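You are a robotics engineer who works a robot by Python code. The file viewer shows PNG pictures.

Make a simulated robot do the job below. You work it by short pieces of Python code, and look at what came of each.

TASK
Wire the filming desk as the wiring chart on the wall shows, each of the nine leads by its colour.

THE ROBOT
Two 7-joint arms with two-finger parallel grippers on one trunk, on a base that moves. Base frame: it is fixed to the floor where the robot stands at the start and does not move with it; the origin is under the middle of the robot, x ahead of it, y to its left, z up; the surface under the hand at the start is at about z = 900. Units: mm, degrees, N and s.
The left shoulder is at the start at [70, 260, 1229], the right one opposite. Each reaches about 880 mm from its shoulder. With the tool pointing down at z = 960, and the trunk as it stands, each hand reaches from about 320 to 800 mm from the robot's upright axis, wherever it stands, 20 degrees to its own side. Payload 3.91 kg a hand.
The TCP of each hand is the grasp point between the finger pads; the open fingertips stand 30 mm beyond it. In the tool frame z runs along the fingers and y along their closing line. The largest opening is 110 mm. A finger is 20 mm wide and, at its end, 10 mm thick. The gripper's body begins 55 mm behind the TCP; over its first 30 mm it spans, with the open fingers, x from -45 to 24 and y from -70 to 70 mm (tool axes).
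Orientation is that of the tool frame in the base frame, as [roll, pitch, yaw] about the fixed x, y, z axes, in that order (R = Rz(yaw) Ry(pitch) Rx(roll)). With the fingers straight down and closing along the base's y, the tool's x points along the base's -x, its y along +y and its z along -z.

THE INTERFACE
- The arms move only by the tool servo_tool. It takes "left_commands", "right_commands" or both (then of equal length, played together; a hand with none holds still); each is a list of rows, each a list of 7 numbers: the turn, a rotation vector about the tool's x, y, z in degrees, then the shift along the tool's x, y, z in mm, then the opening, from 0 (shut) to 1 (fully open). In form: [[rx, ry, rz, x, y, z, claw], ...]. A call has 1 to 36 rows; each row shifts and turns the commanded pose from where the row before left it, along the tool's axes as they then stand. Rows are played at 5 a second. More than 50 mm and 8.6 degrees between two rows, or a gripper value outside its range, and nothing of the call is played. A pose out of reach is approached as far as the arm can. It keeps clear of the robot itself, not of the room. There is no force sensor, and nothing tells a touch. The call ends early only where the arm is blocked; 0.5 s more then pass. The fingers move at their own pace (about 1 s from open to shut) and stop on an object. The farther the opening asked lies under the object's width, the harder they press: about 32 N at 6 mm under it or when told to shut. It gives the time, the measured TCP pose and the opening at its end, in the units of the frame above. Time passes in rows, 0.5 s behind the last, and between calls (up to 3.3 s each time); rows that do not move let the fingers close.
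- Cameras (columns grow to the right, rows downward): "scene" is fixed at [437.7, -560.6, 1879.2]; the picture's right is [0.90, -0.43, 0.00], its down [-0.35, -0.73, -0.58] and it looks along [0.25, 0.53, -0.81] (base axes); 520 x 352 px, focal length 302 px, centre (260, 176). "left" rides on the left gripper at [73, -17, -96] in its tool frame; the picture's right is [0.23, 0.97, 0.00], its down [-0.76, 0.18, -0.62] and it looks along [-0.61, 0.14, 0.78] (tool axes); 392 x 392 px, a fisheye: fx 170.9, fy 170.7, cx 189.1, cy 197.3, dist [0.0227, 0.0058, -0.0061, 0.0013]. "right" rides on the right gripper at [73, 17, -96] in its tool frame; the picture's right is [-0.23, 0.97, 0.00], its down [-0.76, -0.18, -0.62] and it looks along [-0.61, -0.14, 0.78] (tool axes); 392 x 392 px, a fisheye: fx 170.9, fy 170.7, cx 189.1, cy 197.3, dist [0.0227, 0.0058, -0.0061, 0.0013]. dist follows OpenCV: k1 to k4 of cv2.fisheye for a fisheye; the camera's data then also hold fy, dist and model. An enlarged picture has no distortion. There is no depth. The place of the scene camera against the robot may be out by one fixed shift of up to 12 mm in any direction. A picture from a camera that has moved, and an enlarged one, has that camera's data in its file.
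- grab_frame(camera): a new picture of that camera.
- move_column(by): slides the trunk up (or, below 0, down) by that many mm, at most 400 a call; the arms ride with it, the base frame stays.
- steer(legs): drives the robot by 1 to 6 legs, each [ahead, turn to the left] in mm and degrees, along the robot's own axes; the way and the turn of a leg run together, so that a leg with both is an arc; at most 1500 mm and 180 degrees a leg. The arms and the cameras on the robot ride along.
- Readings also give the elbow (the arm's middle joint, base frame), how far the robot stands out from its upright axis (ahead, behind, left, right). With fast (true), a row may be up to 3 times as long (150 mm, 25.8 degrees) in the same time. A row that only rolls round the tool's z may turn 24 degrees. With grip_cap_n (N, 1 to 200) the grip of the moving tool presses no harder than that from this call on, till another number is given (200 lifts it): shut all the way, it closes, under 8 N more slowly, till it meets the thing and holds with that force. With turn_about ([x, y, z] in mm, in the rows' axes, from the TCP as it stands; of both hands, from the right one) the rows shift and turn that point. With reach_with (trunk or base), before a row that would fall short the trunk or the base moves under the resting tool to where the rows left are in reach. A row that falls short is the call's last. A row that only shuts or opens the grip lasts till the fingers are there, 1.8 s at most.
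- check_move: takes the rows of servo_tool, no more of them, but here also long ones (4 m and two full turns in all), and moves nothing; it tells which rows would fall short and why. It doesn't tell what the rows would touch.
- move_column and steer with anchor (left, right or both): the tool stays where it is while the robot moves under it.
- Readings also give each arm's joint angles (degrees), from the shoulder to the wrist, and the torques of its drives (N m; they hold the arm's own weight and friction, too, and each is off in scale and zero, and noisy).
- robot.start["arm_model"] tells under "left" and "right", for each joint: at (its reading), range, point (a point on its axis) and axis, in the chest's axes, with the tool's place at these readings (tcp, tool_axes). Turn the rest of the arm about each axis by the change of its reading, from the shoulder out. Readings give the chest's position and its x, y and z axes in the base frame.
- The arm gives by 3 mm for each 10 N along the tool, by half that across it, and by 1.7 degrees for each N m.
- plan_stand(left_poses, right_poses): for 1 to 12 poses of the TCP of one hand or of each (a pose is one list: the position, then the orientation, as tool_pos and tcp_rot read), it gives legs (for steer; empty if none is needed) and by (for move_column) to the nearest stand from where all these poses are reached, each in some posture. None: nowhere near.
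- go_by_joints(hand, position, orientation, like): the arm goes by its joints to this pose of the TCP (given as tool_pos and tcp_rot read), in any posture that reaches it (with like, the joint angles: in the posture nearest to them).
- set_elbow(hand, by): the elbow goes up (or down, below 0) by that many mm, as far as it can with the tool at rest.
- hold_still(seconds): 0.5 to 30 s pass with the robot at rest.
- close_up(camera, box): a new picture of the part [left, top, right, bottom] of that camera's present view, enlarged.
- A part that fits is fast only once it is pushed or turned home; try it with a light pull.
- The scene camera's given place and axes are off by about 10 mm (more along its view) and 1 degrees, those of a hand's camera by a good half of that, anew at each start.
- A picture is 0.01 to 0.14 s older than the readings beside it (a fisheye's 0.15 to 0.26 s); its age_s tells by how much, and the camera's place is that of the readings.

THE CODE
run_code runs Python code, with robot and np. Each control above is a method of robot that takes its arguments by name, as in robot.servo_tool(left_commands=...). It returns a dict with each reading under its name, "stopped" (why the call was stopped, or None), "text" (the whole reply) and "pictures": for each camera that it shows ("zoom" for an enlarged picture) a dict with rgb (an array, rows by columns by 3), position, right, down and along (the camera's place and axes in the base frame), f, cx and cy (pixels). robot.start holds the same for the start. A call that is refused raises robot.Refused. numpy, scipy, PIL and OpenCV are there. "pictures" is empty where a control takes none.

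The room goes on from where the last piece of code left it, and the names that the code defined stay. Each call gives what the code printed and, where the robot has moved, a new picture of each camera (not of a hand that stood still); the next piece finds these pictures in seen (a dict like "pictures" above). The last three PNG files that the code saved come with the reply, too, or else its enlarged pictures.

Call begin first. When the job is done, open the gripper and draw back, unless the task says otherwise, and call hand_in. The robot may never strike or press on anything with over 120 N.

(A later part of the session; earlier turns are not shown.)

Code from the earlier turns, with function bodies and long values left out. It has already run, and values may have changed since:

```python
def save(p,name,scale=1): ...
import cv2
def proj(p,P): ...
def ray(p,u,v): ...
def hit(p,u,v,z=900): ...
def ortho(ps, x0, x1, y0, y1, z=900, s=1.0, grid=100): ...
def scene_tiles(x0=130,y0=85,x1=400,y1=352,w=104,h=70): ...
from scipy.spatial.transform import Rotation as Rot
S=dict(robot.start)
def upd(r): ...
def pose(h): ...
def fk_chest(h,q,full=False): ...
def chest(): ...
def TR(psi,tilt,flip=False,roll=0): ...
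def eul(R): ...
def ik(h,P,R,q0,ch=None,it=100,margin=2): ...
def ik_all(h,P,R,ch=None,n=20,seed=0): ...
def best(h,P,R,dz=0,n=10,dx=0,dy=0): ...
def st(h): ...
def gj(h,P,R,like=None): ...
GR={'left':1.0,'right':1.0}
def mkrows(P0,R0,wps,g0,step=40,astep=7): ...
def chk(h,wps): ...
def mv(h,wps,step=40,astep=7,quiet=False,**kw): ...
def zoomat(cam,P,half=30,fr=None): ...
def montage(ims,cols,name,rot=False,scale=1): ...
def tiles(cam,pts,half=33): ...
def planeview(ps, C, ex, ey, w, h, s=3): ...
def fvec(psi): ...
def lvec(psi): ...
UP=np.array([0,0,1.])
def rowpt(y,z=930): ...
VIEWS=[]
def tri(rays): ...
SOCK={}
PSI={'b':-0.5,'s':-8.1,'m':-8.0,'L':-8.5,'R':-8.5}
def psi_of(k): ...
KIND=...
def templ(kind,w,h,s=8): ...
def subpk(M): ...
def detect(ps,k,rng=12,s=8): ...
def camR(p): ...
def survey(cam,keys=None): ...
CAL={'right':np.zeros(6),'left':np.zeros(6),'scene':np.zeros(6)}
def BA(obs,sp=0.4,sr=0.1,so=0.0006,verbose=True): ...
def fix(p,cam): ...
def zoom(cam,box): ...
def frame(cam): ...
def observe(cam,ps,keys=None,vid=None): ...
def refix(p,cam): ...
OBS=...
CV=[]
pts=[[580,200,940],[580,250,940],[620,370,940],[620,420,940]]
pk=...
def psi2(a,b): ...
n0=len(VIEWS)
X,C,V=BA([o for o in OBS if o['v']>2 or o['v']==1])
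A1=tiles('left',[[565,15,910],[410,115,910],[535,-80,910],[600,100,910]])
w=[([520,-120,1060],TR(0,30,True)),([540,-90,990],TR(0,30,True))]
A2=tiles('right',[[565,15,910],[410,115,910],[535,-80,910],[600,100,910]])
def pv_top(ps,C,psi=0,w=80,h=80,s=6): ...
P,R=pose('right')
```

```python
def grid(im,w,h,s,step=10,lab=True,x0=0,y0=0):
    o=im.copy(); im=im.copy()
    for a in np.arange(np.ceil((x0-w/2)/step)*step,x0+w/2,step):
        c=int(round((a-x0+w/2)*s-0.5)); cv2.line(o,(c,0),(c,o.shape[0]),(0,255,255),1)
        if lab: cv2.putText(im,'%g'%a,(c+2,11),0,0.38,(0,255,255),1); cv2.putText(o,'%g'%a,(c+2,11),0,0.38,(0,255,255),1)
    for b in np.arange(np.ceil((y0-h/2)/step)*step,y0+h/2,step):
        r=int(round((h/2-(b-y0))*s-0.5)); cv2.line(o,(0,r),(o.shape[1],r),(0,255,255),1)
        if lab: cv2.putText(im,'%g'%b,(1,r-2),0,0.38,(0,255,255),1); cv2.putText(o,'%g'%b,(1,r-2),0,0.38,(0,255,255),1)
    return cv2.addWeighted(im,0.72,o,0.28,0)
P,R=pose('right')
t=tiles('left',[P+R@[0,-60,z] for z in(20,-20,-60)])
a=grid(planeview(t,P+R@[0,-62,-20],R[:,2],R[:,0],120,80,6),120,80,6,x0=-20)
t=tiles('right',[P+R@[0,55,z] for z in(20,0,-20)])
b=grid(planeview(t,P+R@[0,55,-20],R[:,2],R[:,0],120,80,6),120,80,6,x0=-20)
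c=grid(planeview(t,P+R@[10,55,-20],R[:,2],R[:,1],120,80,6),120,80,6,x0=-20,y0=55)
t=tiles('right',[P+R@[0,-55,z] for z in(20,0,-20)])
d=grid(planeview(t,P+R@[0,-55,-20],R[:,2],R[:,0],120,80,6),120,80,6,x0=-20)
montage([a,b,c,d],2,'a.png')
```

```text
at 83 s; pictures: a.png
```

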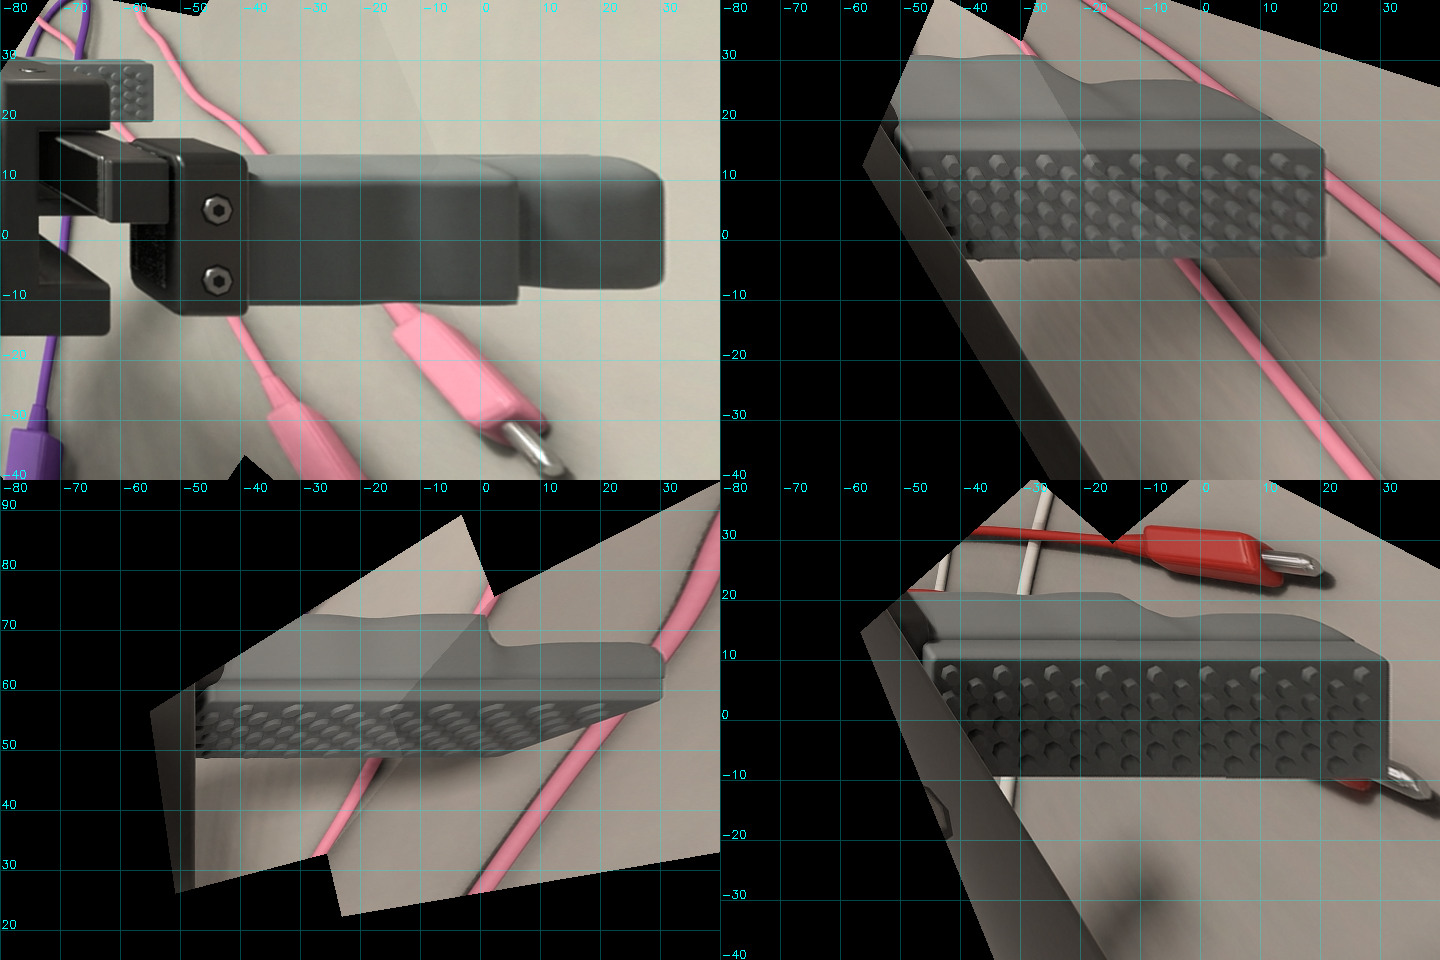

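```python
def hold(s=0.5): return upd(robot.hold_still(seconds=s))
hold()
mv('left',[([450,300,1100],TR(0,20,True))])
hold()
T=np.array([560,-100,1000.]); RT=TR(-8,35,True)
mv('right',[(T,RT,0.1)])
for i in range(3): hold(); print(pose('right')[0]-T, S['right_tcp_rot'],S['right_finger_gap'])
for i in range(2):
    upd(robot.servo_tool(right_commands=[[0,0,0,0,0,0,GR['right']]])); print('zero',pose('right')[0]-T,S['right_tcp_rot'])
for d in ([0,1,0],[0,1,0],[0,-1,0],[0,-1,0],[1,0,0],[-1,0,0],[0,0,.5],[0,0,-.5]):
    upd(robot.servo_tool(right_commands=[[0,0,0,*(RT.T@d),GR['right']]])); a=pose('right')[0]-T; hold(); print(d,a,pose('right')[0]-T,S['right_tcp_rot'])
P,R=pose('right')
z=zoomat('right',P+R@[0,0,20],33)
save(grid(planeview(z,P+R@[10,0,10],R[:,1],R[:,2],50,60,12),50,60,12,5,y0=10),'a.png')
```

```text
left at [ 450.1  299.4 1099. ] err [ 0.1 -0.6 -1. ] rot err [-0.09  0.1  -0.03] gap 110.0
right at [ 560.1  -99.7 1001.6] err [0.1 0.3 1.6] rot err [-0.19 -0.18  0.18] gap 11.2
[0.  0.3 1.6] [179.8, -35.2, -7.7] 11.2
[0.  0.4 1.6] [179.8, -35.2, -7.7] 11.2
[0.  0.3 1.5] [179.8, -35.2, -7.7] 11.2
zero [0.1 0.3 1.5] [179.8, -35.2, -7.7]
zero [0.3 0.4 1.3] [179.8, -35.2, -7.7]
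[0, 1, 0] [0.9 2.  2.5] [0.8 2.2 2.4] [179.8, -35.2, -7.7]
[0, 1, 0] [-1.7  2.   2.1] [-1.8  2.1  2. ] [179.8, -35.2, -7.7]
[0, -1, 0] [-2.   1.5  1.9] [-0.9  0.5  1.6] [179.8, -35.2, -7.7]
[0, -1, 0] [-1.2 -0.6  1.3] [-1.2 -0.6  1.2] [179.8, -35.2, -7.7]
[1, 0, 0] [-1.2 -0.7  1.2] [1.9 0.7 1.1] [179.8, -35.2, -7.7]
[-1, 0, 0] [0.9 0.9 2.1] [1.  0.9 2.2] [179.8, -35.2, -7.7]
[0, 0, 0.5] [1.  0.9 2.2] [1.  0.9 2.2] [179.8, -35.2, -7.7]
[0, 0, -0.5] [1.  0.9 2.2] [1.  0.9 2.2] [179.8, -35.2, -7.7]
at 97 s; pictures: scene, right, left, a.png
```

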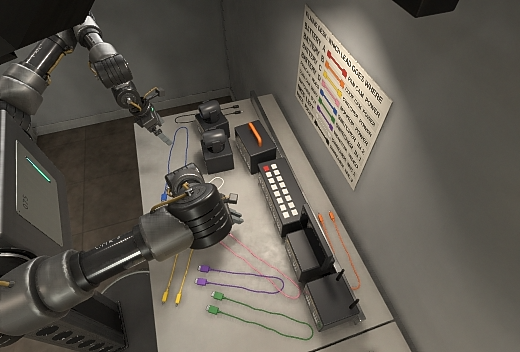

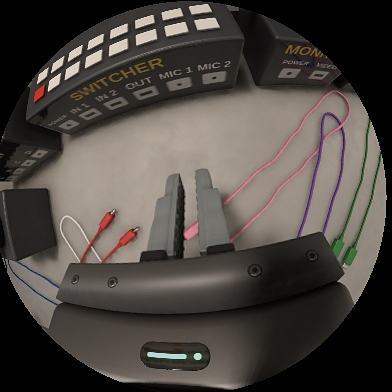

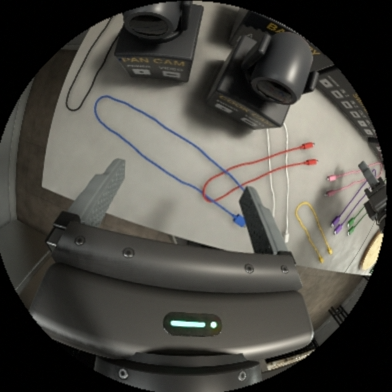

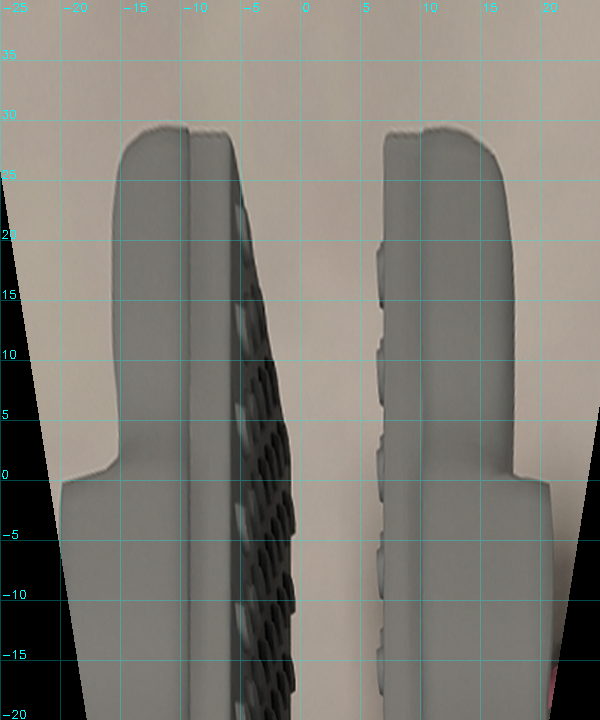

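```python
def visoff(cam,keys):
    # returns camera shift (base axes) that best explains the sockets, orientation as read
    t=tiles(cam,[SOCK[k] for k in keys]); o=t[0]['position']; rays=[]
    for k in keys:
        X,sc,sc2=detect(t,k,rng=8)
        if sc>0.75 and sc2>0.88: rays.append((SOCK[k],X-o))
    Xc,res=tri(rays); return Xc,o,res
ks=['sP','s2','sM2','mP']
c0=None; cum=np.zeros(3)
for d in ([0,0,0],[0,.5,0],[0,.5,0],[0,.5,0],[0,.5,0],[0,-1,0],[0,-1,0],[1,0,0],[1,0,0],[-2,0,0],[0,0,.5],[0,0,.5],[0,0,.5],[0,0,-1.5]):
    upd(robot.servo_tool(right_commands=[[0,0,0,*(RT.T@d),GR['right']]])); hold(); cum+=d
    Xc,o,res=visoff('right',ks)
    if c0 is None: c0=(Xc,o,pose('right')[0]); print(Xc-o)
    print('cmd',cum,'vis',Xc-c0[0],'camread',o-c0[1],'tcpread',pose('right')[0]-c0[2],res.max().round(2),S['right_tcp_rot'],S['chest position'])
save(frame('right'),'a.png')
```

```text
[-0.7  -0.01  0.3 ]
cmd [0. 0. 0.] vis [0. 0. 0.] camread [0. 0. 0.] tcpread [0. 0. 0.] 0.08 [179.8, -35.2, -7.7] [0.6, 0.9, 1329.1]
cmd [0.  0.5 0. ] vis [-0.38  0.43  0.07] camread [-0.91  1.31  0.69] tcpread [-2.8  0.3 -0.9] 0.09 [179.8, -35.2, -7.7] [0.7, 0.8, 1329.1]
cmd [0. 1. 0.] vis [-0.25  0.61 -0.06] camread [-0.71  1.5   0.49] tcpread [-2.6  0.5 -1.1] 0.08 [179.8, -35.2, -7.7] [0.6, 0.9, 1329.1]
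cmd [0.  1.5 0. ] vis [-0.27  0.6  -0.05] camread [-0.71  1.51  0.49] tcpread [-2.6  0.4 -1.1] 0.08 [179.8, -35.2, -7.7] [0.6, 0.9, 1329.1]
cmd [0. 2. 0.] vis [-0.29  2.06 -0.45] camread [-0.01  1.4  -1.11] tcpread [-1.1  2.1 -1.1] 0.09 [179.8, -35.2, -7.7] [0.7, 0.9, 1329.1]
cmd [0. 1. 0.] vis [ 0.23  1.39 -0.62] camread [ 0.6   0.49 -0.61] tcpread [-0.7 -0.1 -0.8] 0.16 [179.8, -35.2, -7.7] [0.6, 0.9, 1329.1]
cmd [0. 0. 0.] vis [ 0.15  0.54 -0.72] camread [-0.71  0.29 -1.02] tcpread [-0.6 -0.2 -1.5] 0.09 [179.8, -35.2, -7.7] [0.6, 0.9, 1329.1]
cmd [1. 0. 0.] vis [ 0.05  0.54 -0.05] camread [ 0.4  -0.7  -0.21] tcpread [-0.1 -1.   0.3] 0.14 [179.8, -35.2, -7.7] [0.7, 0.9, 1329.1]
cmd [2. 0. 0.] vis [ 1.64  0.43 -0.16] camread [ 1.7  -0.31 -0.11] tcpread [ 0.2 -1.1 -0.4] 0.06 [179.8, -35.2, -7.7] [0.7, 0.8, 1329.1]
cmd [0. 0. 0.] vis [ 0.37  0.55 -0.29] camread [-0.81  0.4  -1.43] tcpread [-0.4  0.4 -0.5] 0.17 [179.8, -35.2, -7.7] [0.7, 0.9, 1329.1]
cmd [0.  0.  0.5] vis [ 0.31  0.7  -0.3 ] camread [-0.91  0.4  -1.43] tcpread [-0.4  0.4 -0.5] 0.11 [179.8, -35.2, -7.7] [0.6, 0.9, 1329.1]
cmd [0. 0. 1.] vis [-0.12  1.11  0.11] camread [-0.6  -0.01  1.2 ] tcpread [-0.6  0.5  0.3] 0.17 [179.8, -35.2, -7.7] [0.7, 0.9, 1329.1]
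cmd [0.  0.  1.5] vis [ 0.04 -0.26  1.26] camread [-0.51 -0.9   0.68] tcpread [-1.3  0.2  0.7] 0.08 [179.8, -35.2, -7.7] [0.7, 0.9, 1329.1]
cmd [0. 0. 0.] vis [-0.04  0.15 -0.13] camread [-0.7  -0.71  0.19] tcpread [-1.2  0.6 -0.6] 0.12 [179.8, -35.2, -7.7] [0.6, 0.9, 1329.1]
at 111 s; pictures: scene, a.png
```

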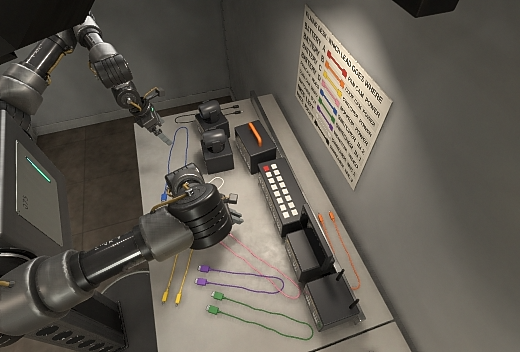

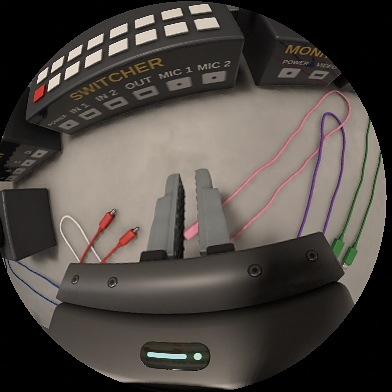

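```python
CMD={'left':None,'right':None}
def cmd(h):
    if CMD[h] is None: CMD[h]=pose(h)
    return CMD[h]
def sync(h,alpha):
    P,R=pose(h); Pc,Rc=cmd(h); rv=Rot.from_matrix(R@Rc.T).as_rotvec()
    CMD[h]=(Pc+alpha*(P-Pc),Rot.from_rotvec(alpha*rv).as_matrix()@Rc)
def mv(h,wps,step=40,astep=7,quiet=False,alpha=0.3,**kw):
    P,R=cmd(h); rows=mkrows(P,R,wps,GR[h],step,astep); bad=False
    for i in range(0,len(rows),36):
        r=upd(robot.servo_tool(**{h+'_commands':rows[i:i+36]},**kw))
        if r['stopped'] or 'short' in r['text']: print('STOPPED',r['stopped'],[l for l in r['text'].split('\n') if 'short' in l]); bad=True; break
    GR[h]=rows[-1][6]; CMD[h]=(np.array(wps[-1][0],float),wps[-1][1])
    P,R=pose(h); e=P-CMD[h][0]; er=np.degrees(Rot.from_matrix(R@wps[-1][1].T).as_rotvec())
    if not quiet or bad or np.linalg.norm(e)>4: print(h,'at',P,'err',e,'rot err',er,'gap',S[h+'_finger_gap'])
    if bad: CMD[h]=None; raise RuntimeError('move stopped')
    sync(h,alpha); return r
def chk(h,wps):
    P,R=cmd(h); rows=mkrows(P,R,wps,GR[h],step=150,astep=25)
    return robot.check_move(**{h+'_commands':rows})['text']
def go(h,wps,**kw):
    c=chk(h,wps)
    if 'every row is in reach' not in c: print(c); raise RuntimeError('not in reach')
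    return mv(h,wps,**kw)
def grip(h,mm,**kw):
    GR[h]=float(np.clip(mm/110,0,1)); upd(robot.servo_tool(**{h+'_commands':[[0,0,0,0,0,0,GR[h]]]},**kw)); return S[h+'_finger_gap']
go('right',[([580,-20,1060],TR(30,45,True))]); hold()
RV=tiles('right',[[620,220,z] for z in(940,1000,1060)]+[[560,200,1040],[680,200,960]],45)
go('left',[([520,260,1170],TR(-8,30,True)),([600,235,1180],TR(-8,35,True))]); hold()
LV=tiles('left',[[620,220,1000],[560,220,1040],[680,220,1000],[650,375,1000],[760,200,1000]],40)
a=grid(planeview(LV,[640,260,1050],-lvec(0),fvec(0),320,240,3),320,240,3,20,x0=-260,y0=640)
save(a,'a.png')
save(grid(planeview(RV,[620,190,990],fvec(-8),UP,240,200,3),240,200,3,20,x0=620,y0=990),'b.png')
```

```text
right at [ 579.7  -22.5 1058.9] err [-0.3 -2.5 -1.1] rot err [-0.18 -0.11 -0.11] gap 11.2
left at [ 601.4  233.  1180.8] err [ 1.4 -2.   0.8] rot err [0.29 0.26 0.37] gap 110.0
at 116 s; pictures: scene, right, left, a.png, b.png
```

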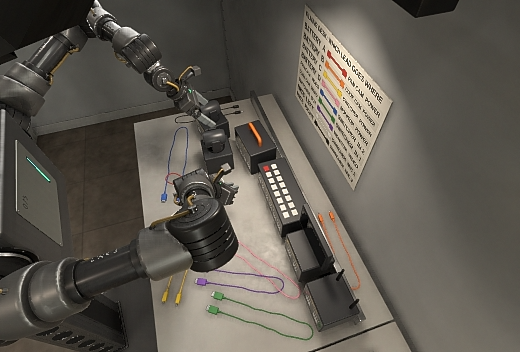

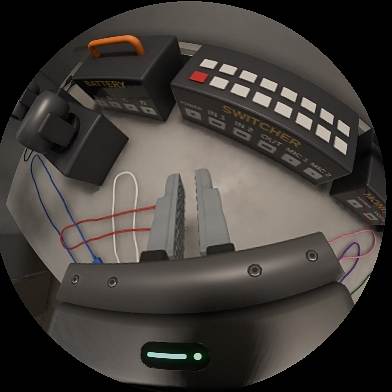

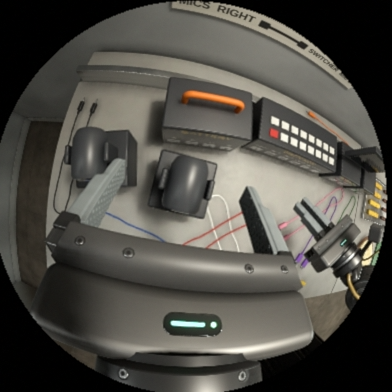

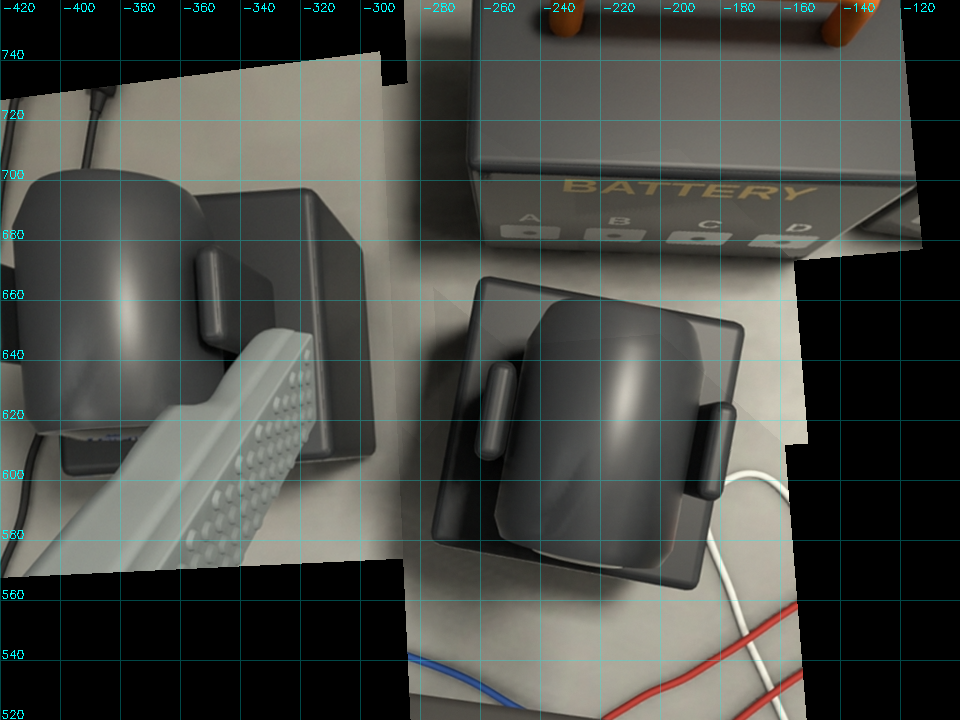

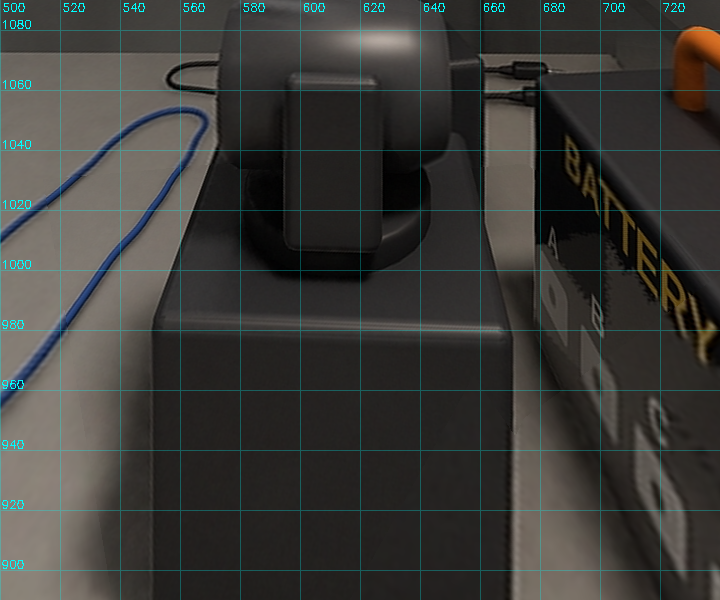

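```python
COOK0=(np.array([616.5,219.5,1040]),-10.0)
go('right',[([540,-200,1080],TR(0,30,True))])
print(chk('left',[([616.5,219.5,1160],TR(-10,0,True)),([616.5,219.5,1040],TR(-10,0,True)),([616.5,219.5,1080],TR(-10,0,True)),([480,260,1080],TR(-7,0,True)),([412,450,1080],TR(-7,0,True)),([412,450,1040],TR(-7,0,True))]))
go('left',[([616.5,219.5,1160],TR(-10,0,True)),([616.5,219.5,1090],TR(-10,0,True))])
save(zoomat('right',[616,220,1060],40),'a.png',1.6)
```

```text
right at [ 539.3 -201.4 1081.6] err [-0.7 -1.4  1.6] rot err [-0.17 -0.2  -0.  ] gap 11.2
every row is in reach
left at [ 615.9  218.7 1090.9] err [-0.6 -0.8  0.9] rot err [0.13 0.18 0.4 ] gap 110.0
at 120 s; pictures: scene, right, left, a.png
```

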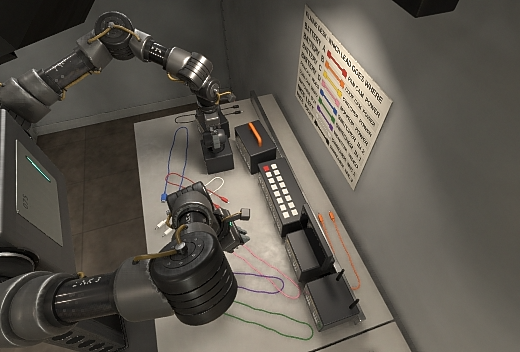

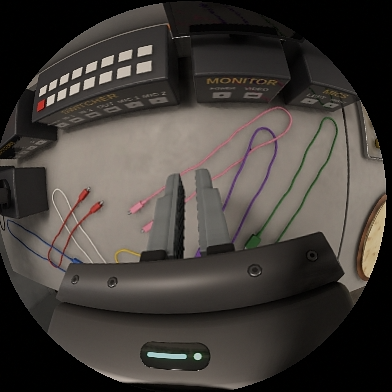

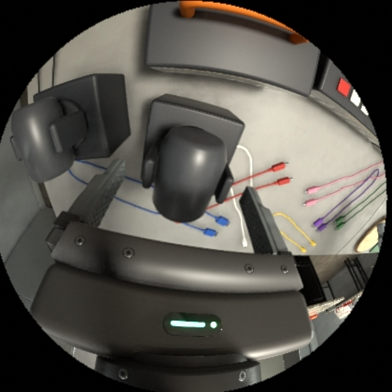

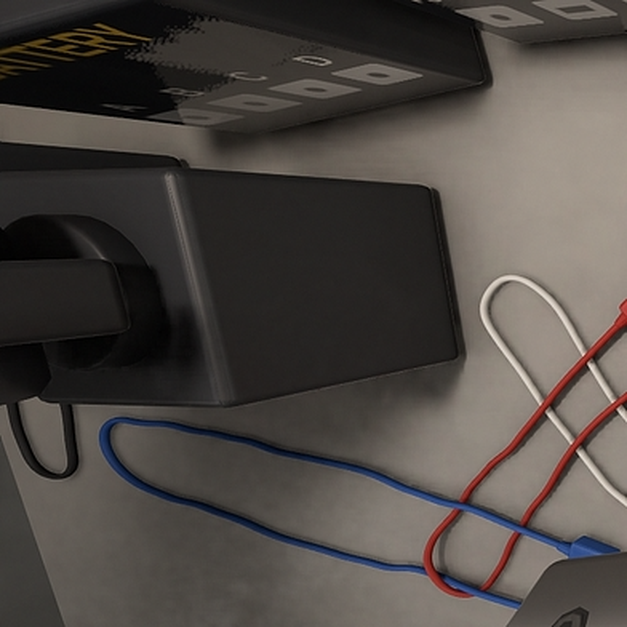

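```python
def tq(h): return np.array(S[h+'_joint torques'])
go('left',[(COOK0[0],TR(-10,0,True))],step=25); hold(); t0=tq('left')
print('gap',grip('left',70)); hold(); print(S['left_finger_gap'],pose('left')[0],tq('left')-t0)
z0=zoomat('right',[600,170,910],25)
mv('left',[(COOK0[0]+[0,0,10],TR(-10,0,True))],step=4); hold(); print(tq('left')-t0)
z1=zoomat('right',[600,170,910],25)
montage([z0,z1],2,'a.png',scale=1.4)
```

```text
left at [ 616.  222. 1042.] err [-0.5  2.5  2. ] rot err [0.12 0.08 0.4 ] gap 110.0
gap 79.8
79.8 [ 616.6  218.8 1041.4] [ 0.27  2.05 -1.52 -0.35 -1.01 -0.23  0.14]
left at [ 616.8  220.8 1046.3] err [ 0.3  1.3 -3.7] rot err [ 0.05  0.3  -0.1 ] gap 79.8
[ 8.8   0.09  3.79 -1.58  0.02  0.02 -0.01]
at 125 s; pictures: scene, left, a.png
```

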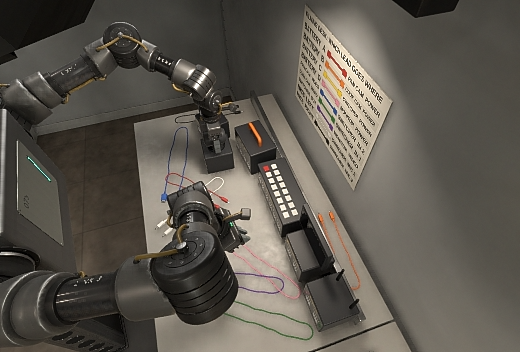

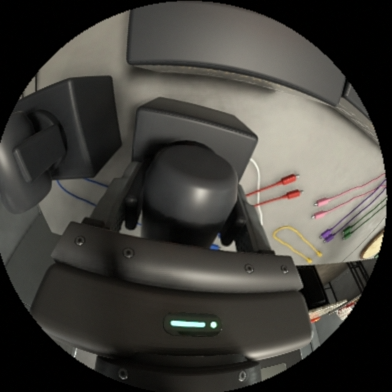

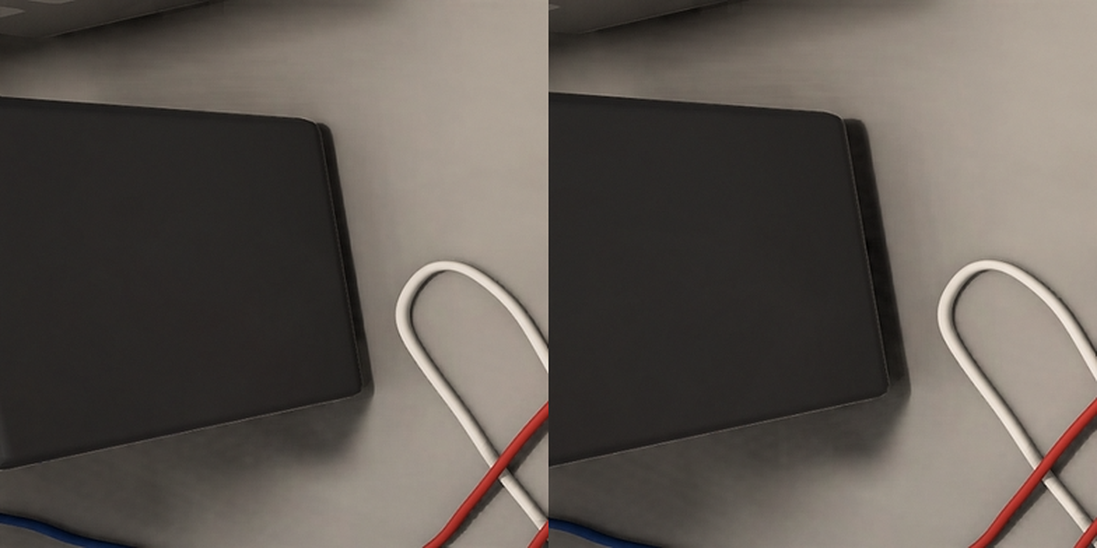

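```python
go('left',[([616.5,219.5,1080],TR(-10,0,True)),([500,245,1080],TR(-7,0,True)),([425,380,1080],TR(-7,0,True)),([415,450,1075],TR(-7,0,True))],step=15,alpha=0); hold()
save(zoomat('scene',[415,450,950],45),'a.png',1.6)
```

```text
left at [ 414.7  452.1 1075.2] err [-0.3  2.1  0.2] rot err [-0.01 -0.1  -0.  ] gap 79.8
at 132 s; pictures: scene, left, a.png
```

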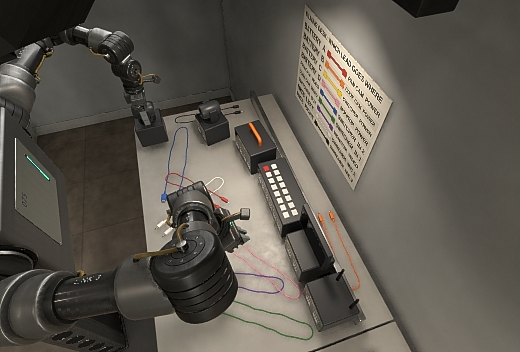

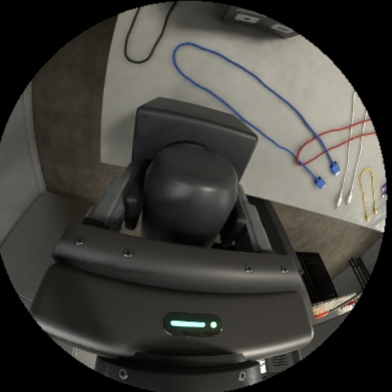

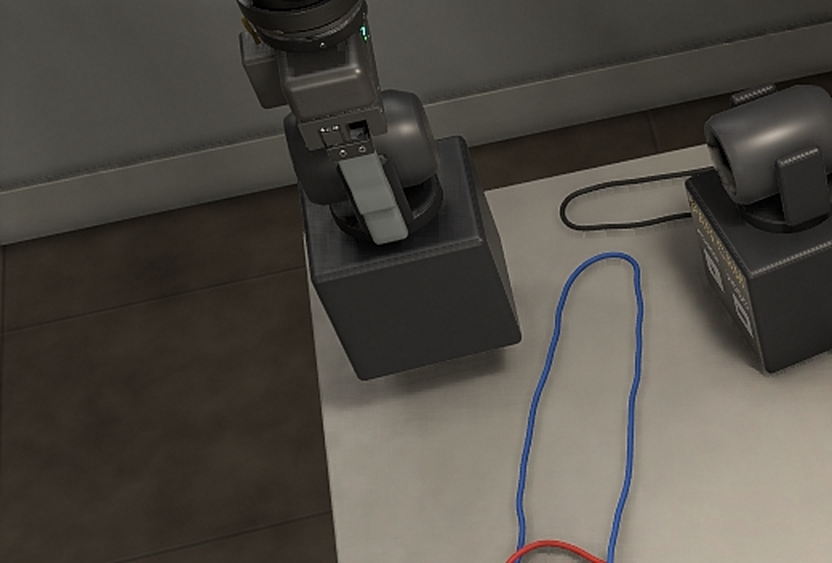

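```python
PARK=np.array([418,450,1040.])
mv('left',[([418,450,1050],TR(-7,0,True),None,8),(PARK+[0,0,0],TR(-7,0,True),None,3)],alpha=0); hold(); print(tq('left'))
mv('left',[(PARK+[0,0,-2],TR(-7,0,True),None,2)],alpha=0); hold(); print(tq('left'))
grip('left',110); hold(); print(tq('left'),pose('left')[0])
go('left',[([418,450,1150],TR(-7,0,True))],step=25)
go('left',[([520,230,1150],TR(-7,25,True))])
save(zoomat('scene',[415,450,950],45),'a.png',1.4)
```

```text
left at [ 417.7  452.2 1042.4] err [-0.3  2.2  2.4] rot err [-0.11 -0.09 -0.  ] gap 79.8
[21.62 -3.72 12.25 -1.6  -0.18  0.03 -0.01]
left at [ 417.5  451.2 1041.7] err [-0.5  1.2  3.7] rot err [-0.12 -0.19 -0.  ] gap 79.8
[19.53 -3.88 11.65 -1.03  0.35  0.08 -0.02]
[16.16 -2.61  8.43 -1.49 -0.23 -0.09 -0.01] [ 416.   451.3 1040.5]
left at [ 414.1  451.5 1152.1] err [-3.9  1.5  2.1] rot err [-0.05 -0.4   0.1 ] gap 109.7
left at [ 517.7  228.6 1151.3] err [-2.3 -1.4  1.3] rot err [0.11 0.19 0.14] gap 109.7
at 141 s; pictures: scene, left, a.png
```

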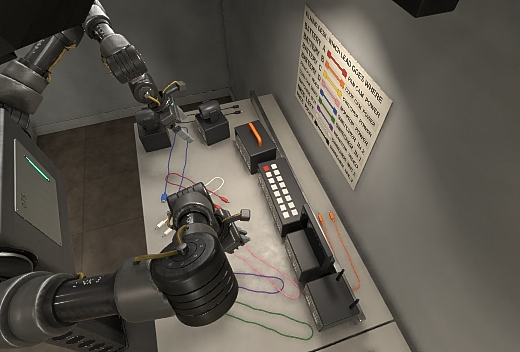

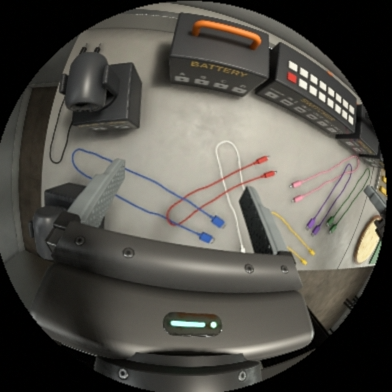

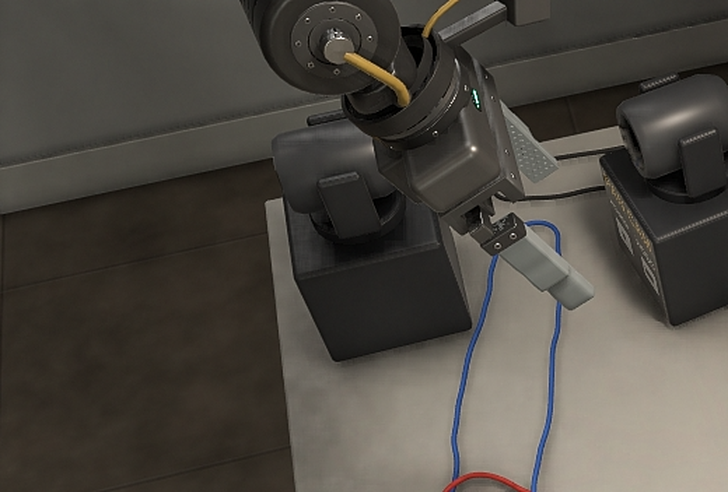

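```python
DIM={'dc':dict(L=28,W=12,H=12,pin=9,pw=5.5,ph=5.5),'a':dict(L=28,W=12,H=12,pin=12,pw=3.5,ph=3.5),'v':dict(L=28,W=22,H=11,pin=9,pw=14,ph=4.5)}
ZT=900.0
def grasp_pose(tip,psi,kind,t=35,clear=4,zlow=1.0,flip=True):
    tr=np.radians(t); P=np.array([tip[0],tip[1],0.])-fvec(psi)*(DIM[kind]['pin']+clear+10*np.cos(tr)+30*np.sin(tr))
    P[2]=ZT+zlow+10*np.sin(tr)+30*np.cos(tr); return P,TR(psi,t,flip)
def topview(h,tip,psi,z=906,w=90,hh=110,s=6,back=22):
    C=np.array([tip[0],tip[1],z])-fvec(psi)*back
    t=tiles(h,[C,C+fvec(psi)*30,C-fvec(psi)*30],33)
    im=planeview([frame(h)],C,-lvec(psi),fvec(psi),w,hh,s); im2=planeview(t,C,-lvec(psi),fvec(psi),w,hh,s); m=im2.sum(2)>0; im[m]=im2[m]
    return grid(im,w,hh,s,5,y0=-back)
PL={}
def hover(h,tip,psi,kind,t=35,up=40,via=(),gap=44):
    P,R=grasp_pose(tip,psi,kind,t)
    go(h,list(via)+[(P+UP*up-fvec(psi)*10,R,gap/110)],quiet=True); hold()
    PL[h]=dict(tip=np.array(tip[:2],float),psi=psi,kind=kind,t=t)
    save(topview(h,tip,psi,ZT+DIM[kind]['H']/2),'top.png')
go('right',[([500,-260,1100],TR(0,25,True))],quiet=True)
hover('left',[580,15.6],-62,'dc',via=[([550,70,1100],TR(-62,35,True))])
st('left')
```

```text
right at [ 495.7 -260.3 1099.2] err [-4.3 -0.3 -0.8] rot err [ 0.09  0.2  -0.06] gap 11.2
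left [557.8  61.7 971.2] [-179.8  -34.9  -62.3] gap 43.6 q [86.3, 25.0, -116.0, 98.9, -28.1, -12.2, -85.7]
at 146 s; pictures: scene, right, left, top.png
```

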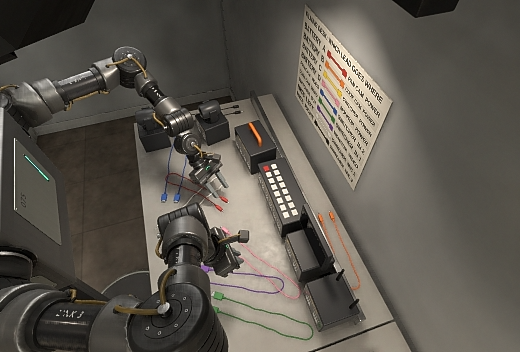

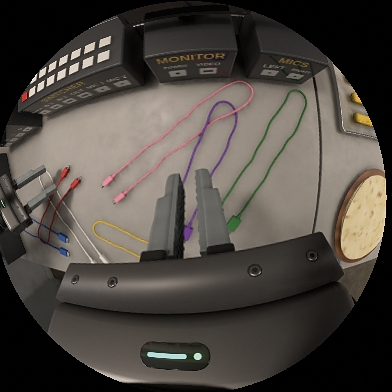

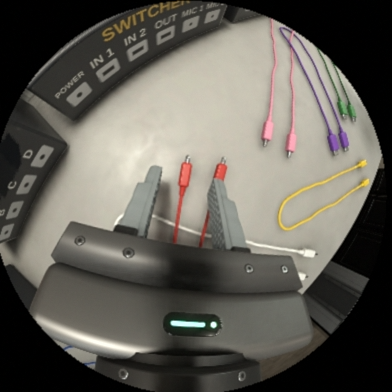

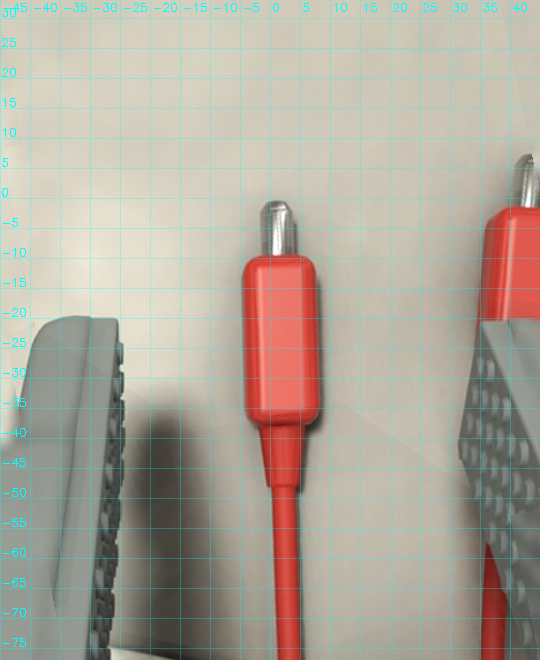

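```python
def adj(h,tx,tf,bx,bf):
    p=PL[h]; psi=p['psi']; p['tip']=p['tip']+(-lvec(psi)*tx+fvec(psi)*tf)[:2]; p['psi']=psi+np.degrees(np.arctan2(bx-tx,tf-bf))
HELD={}
def pick(h,extra=12,zlow=1.0,clear=4,lift=40):
    p=PL[h]; d=DIM[p['kind']]; P,R=grasp_pose(p['tip'],p['psi'],p['kind'],p['t'],clear,zlow); g=(d['W']+extra)/110
    go(h,[(P+UP*25,R,g)],quiet=True); hold()
    mv(h,[(P+UP*6,R,g,12),(P,R,g,3)],quiet=True,alpha=0); hold(); e=pose(h)[0]-P
    grip(h,0); hold()
    tip=np.array([*p['tip'],ZT+d['H']/2]); tt=R.T@(tip-P); tt[1]=0
    HELD[h]=dict(kind=p['kind'],tip=tt,t=p['t'],Rp=R.T@np.stack([fvec(p['psi']),lvec(p['psi']),UP],1))
    a=handview(h)
    mv(h,[(P+UP*lift,R,0,12)],quiet=True); hold()
    print('picked; err at grasp',e,'gap',S[h+'_finger_gap'])
    montage([a,handview(h)],2,'hand.png')
def campose_tool(h,p):
    # tool pose from a (raw) camera pose
    o,Rc=p['raw']; Rt=Rc@MNT[h][1].T; return o-Rt@MNT[h][0],Rt
MNT={}
for h,sg in(('left',-1),('right',1)):
    Rm=np.array([[-0.23*sg,0.97,0],[-0.76,-0.18*sg,-0.62],[-0.61,-0.14*sg,0.78]]).T
    p=robot.start['pictures'][h]; Rt=Rot.from_euler('xyz',robot.start[h+'_tcp_rot'],degrees=True).as_matrix()
    al=np.array([-73,-17*sg,96.]); al/=np.linalg.norm(al); rt=np.array([-17*sg,73,0.]); rt/=np.linalg.norm(rt); Rm2=np.stack([rt,np.cross(al,rt),al],1)
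    print(h,(Rt.T@camR(p)).round(4).tolist(),Rm2.round(4).tolist(),Rt.T@(p['position']-robot.start[h+'_tool_pos']))
    MNT[h]=(np.array([73,17*sg,-96.]),Rm2)
def handview(h,w=50,hh=64,s=10):
    fr=frame(h); P,R=campose_tool(h,fr); H=HELD[h]; tip=P+R@H['tip']; Rp=R@H['Rp']; C=tip-Rp[:,0]*18
    z=zoomat(h,C,36,fr)
    return grid(planeview(z,C,-Rp[:,1],Rp[:,0],w,hh,s),w,hh,s,5,y0=-18)
adj('left',1.3,-0.4,2.3,-48); pick('left')
```

```text
left [[0.225, -0.7613, -0.6081], [0.9743, 0.1773, 0.1386], [0.0023, -0.6237, 0.7816]] [[0.2268, -0.7677, -0.5994], [0.9739, 0.1788, 0.1396], [0.0, -0.6154, 0.7882]] [ 74.36 -16.47 -98.43]
right [[-0.2266, -0.7626, -0.6059], [0.974, -0.176, -0.1427], [0.0022, -0.6225, 0.7826]] [[-0.2268, -0.7677, -0.5994], [0.9739, -0.1788, -0.1396], [0.0, -0.6154, 0.7882]] [ 74.86  15.8  -94.88]
picked; err at grasp [-0.53  0.14  0.39] gap 10.8
at 152 s; pictures: scene, left, hand.png
```

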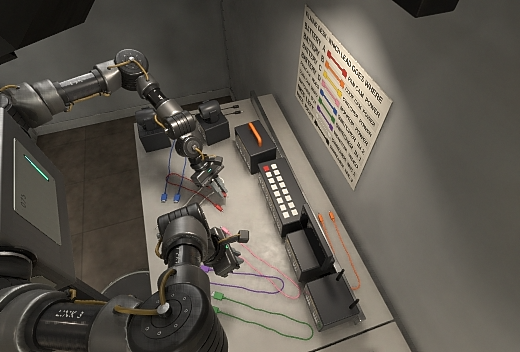

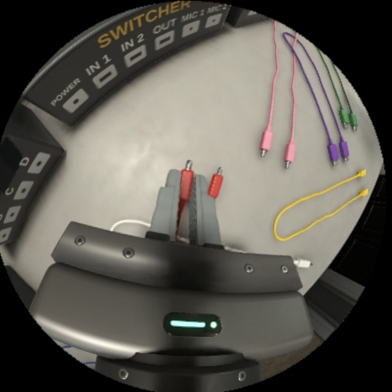

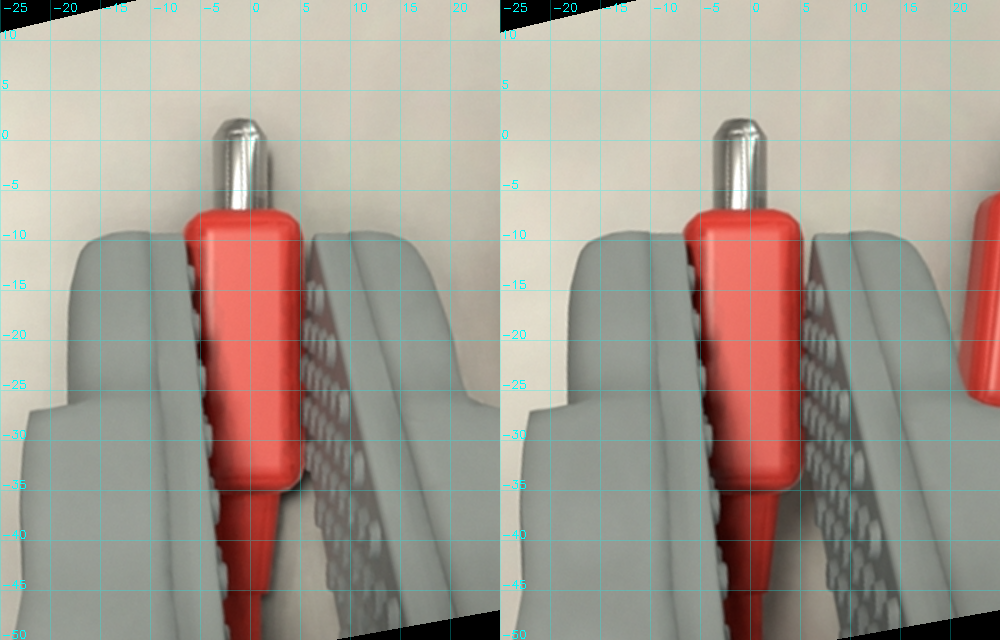

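```python
for h,sg in(('left',-1),('right',1)):
    M=np.array([[-0.226*sg,0.974,0.001],[-0.762,-0.1767*sg,-0.623],[-0.607,-0.1406*sg,0.782]]).T; U,_,Vt=np.linalg.svd(M); MNT[h]=(np.array([73,17*sg,-96.]),U@Vt)
PSI['b']=psi2('bA','bD'); PSI['s']=psi2('sP','sM2'); PSI['m']=psi2('mP','mV'); PSI['L']=PSI['R']=psi2('L','R'); print(PSI)
def sockR(k): p=psi_of(k); return np.stack([fvec(p),lvec(p),UP],1)
def ins_pose(h,k,off=(-7,0,0)):
    H=HELD[h]; Rs=sockR(k); R=Rs@H['Rp'].T; return SOCK[k]+Rs@np.array(off,float)-R@H['tip'],R
HELD['left']['tip']+=HELD['left']['Rp']@[1.0,0.8,0]
go('left',[(cmd('left')[0]+[0,0,30],cmd('left')[1]),ins_pose('left','bA',(-90,-60,60)),ins_pose('left','bA',(-50,0,10)),(*ins_pose('left','bA',(-8,0,0)),None,12)],step=25)
go('right',[([540,-40,1060],TR(30,35,True)),([582,60,975],TR(40,42,True))]); hold()
def aligned(cam,k,C,half=30,rng=5,keys=None):
    # zoom on C; the camera is shifted so that the seen hole of k falls on SOCK[k]
    fr=frame(cam); z=zoomat(cam,C,half,fr); X,sc,sc2=detect([z],k,rng=rng)
    d=SOCK[k]-z['position']; d/=np.linalg.norm(d); e=SOCK[k]-X; e-=d*(e@d)
    return z,e,sc,sc2
def shifted(z,e): q=dict(z); q['position']=z['position']+e; return q
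def look(h,k,obs=None,f0=-8):
    Rs=sockR(k); C=SOCK[k]+Rs[:,0]*(f0-5); ims=[]; out={}
    for cam in [h]+([obs] if obs else []):
        z,e,sc,sc2=aligned(cam,k,C); print(cam,'shift',Rs.T@e,'scores %.2f %.2f'%(sc,sc2))
        if sc2>0.8: z=shifted(z,e)
        out[cam]=z; ey=Rs[:,0] if cam==h else UP; ex=-Rs[:,1] if cam==h else Rs[:,0]
        if cam==h: ims.append(grid(planeview(z,SOCK[k]-Rs[:,0]*17,ex,ey,40,56,12),40,56,12,2,y0=-17,lab=False))
        else: ims.append(grid(planeview(z,SOCK[k]-Rs[:,0]*25,ex,ey,76,56,12),76,56,12,2,x0=-25,lab=False))
    return out,ims
out,ims=look('left','bA','right')
save(np.hstack(ims),'a.png')
```

```text
{'b': np.float64(-2.005692164075981), 's': np.float64(-8.196239091515125), 'm': np.float64(-8.252309907522971), 'L': np.float64(-8.58489942477884), 'R': np.float64(-8.58489942477884), 'c': np.float64(-8.180567746191784), 'p': np.float64(3.9413131670755064)}
left at [665.1 241.4 963.6] err [-0.16 -2.16 -1.11] rot err [-0.01 -0.3   0.01] gap 10.8
right at [584.9  61.3 974.7] err [ 2.9  1.3 -0.3] rot err [ 0.02 -0.25 -0.03] gap 11.2
left shift [ 0.36 -0.84  0.17] scores 0.91 0.89
right shift [0.75 0.46 1.17] scores 0.93 0.98
at 160 s; pictures: scene, right, left, a.png
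```

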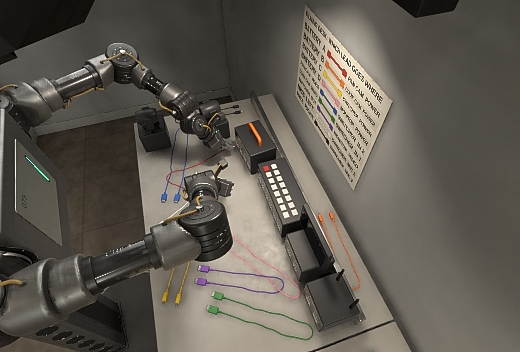

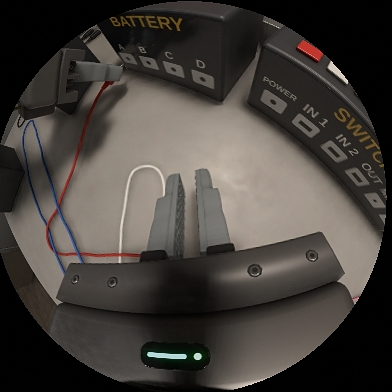

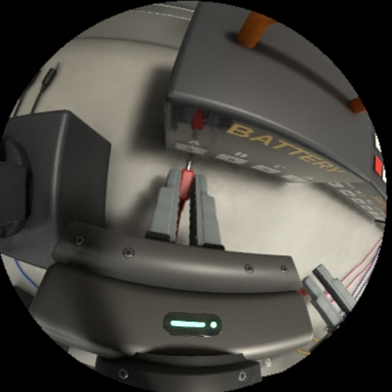

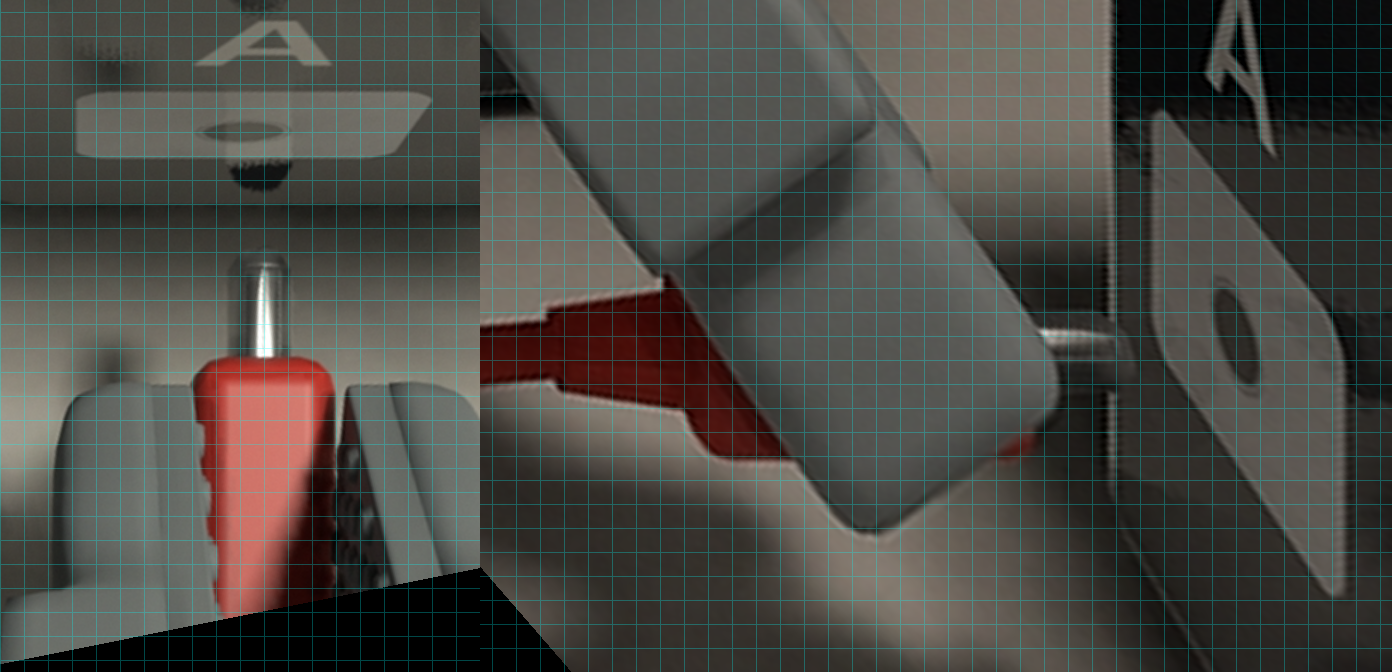

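```python
def bright(im,g=0.6): return (255*(im/255.)**g).astype(np.uint8)
def guides(im,s,c0,r0,hw,vertical):
    o=im.copy(); H,W=im.shape[:2]
    for d,col in((0,(0,255,0)),(-hw,(255,255,0)),(hw,(255,255,0))):
        if vertical: c=int(round(c0+d*s-.5)); cv2.line(o,(c,0),(c,H),col,1)
        else: r=int(round(r0+d*s-.5)); cv2.line(o,(0,r),(W,r),col,1)
    for f in range(0,-60,-5):
        if vertical: r=int(round(r0-f*s-.5)); cv2.line(o,(0,r),(W,r),(0,255,255),1); cv2.putText(o,str(f),(2,r-2),0,0.45,(0,255,255),1)
        else: c=int(round(c0+f*s-.5)); cv2.line(o,(c,0),(c,H),(0,255,255),1); cv2.putText(o,str(f),(c+2,12),0,0.45,(0,255,255),1)
    return cv2.addWeighted(im,0.6,o,0.4,0)
LASTE={}
def look(h,k,obs=None,f0=-8,name='a.png',keep=False):
    Rs=sockR(k); C=SOCK[k]+Rs[:,0]*(f0-5); ims=[]; out={}; d=DIM[KIND[k]]
    for cam in [h]+([obs] if obs else []):
        z,e,sc,sc2=aligned(cam,k,C); v=Rs.T@(z['position']-SOCK[k])
        print(cam,'shift',Rs.T@e,'scores %.2f %.2f'%(sc,sc2),'cam at',v.round(0))
        if sc2>0.8: z=shifted(z,e)
        out[cam]=z
        if cam==h: ims.append(guides(bright(planeview(z,SOCK[k]-Rs[:,0]*14,-Rs[:,1],Rs[:,0],40,44,10)),10,200,80,d['pw']/2,True))
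        else: ims.append(guides(bright(planeview(z,SOCK[k]-Rs[:,0]*25,Rs[:,0],UP,76,44,10)),10,630,220,d['ph']/2,False))
    save(np.hstack(ims),name); return out
def nudge(h,k,f=0,l=0,u=0,step=2,yaw=0,pitch=0):
    P,R=cmd(h); Rs=sockR(k); tip=P+R@HELD[h]['tip']+Rs@np.array([f,l,u],float)
    R=Rot.from_rotvec(Rs@np.radians([0,-pitch,yaw])).as_matrix()@R
    mv(h,[(tip-R@HELD[h]['tip'],R)],step=step,quiet=True,alpha=0); hold()
nudge('left','bA',5,1.3,0.5); o=look('left','bA','right')
```

```text
left shift [0.52 0.13 0.1 ] scores 0.82 0.72 cam at [-33.  15. 154.]
right shift [1.07 0.38 1.31] scores 0.87 0.94 cam at [-114. -200.  151.]
at 162 s; pictures: scene, left, a.png
```

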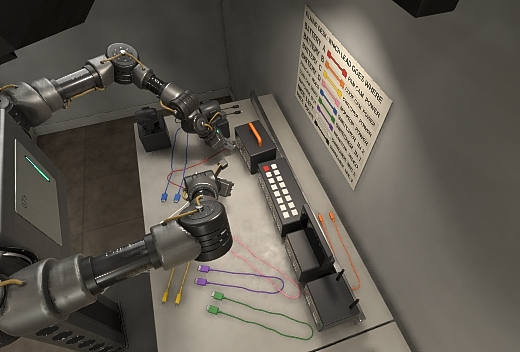

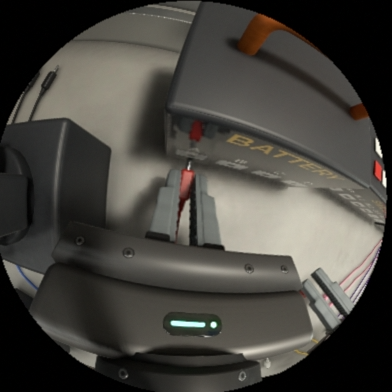

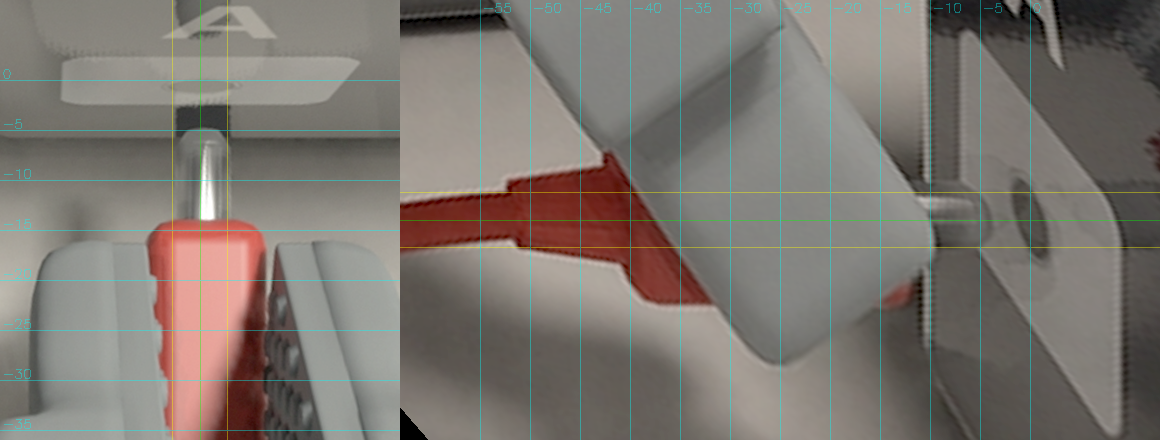

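```python
t0=tq('left'); nudge('left','bA',9,0,0); print(tq('left')-t0, sockR('bA').T@(pose('left')[0]-cmd('left')[0])); o=look('left','bA','right')
```

```text
[ 2.41 -0.84  1.34 -0.98  0.83 -0.54 -0.02] [-0.9   1.55  0.93]
left shift [0.83 0.25 0.11] scores 0.38 0.63 cam at [-25.  15. 154.]
right shift [0.86 0.29 1.04] scores 0.61 0.67 cam at [-115. -200.  151.]
at 163 s; pictures: scene, left, a.png
```

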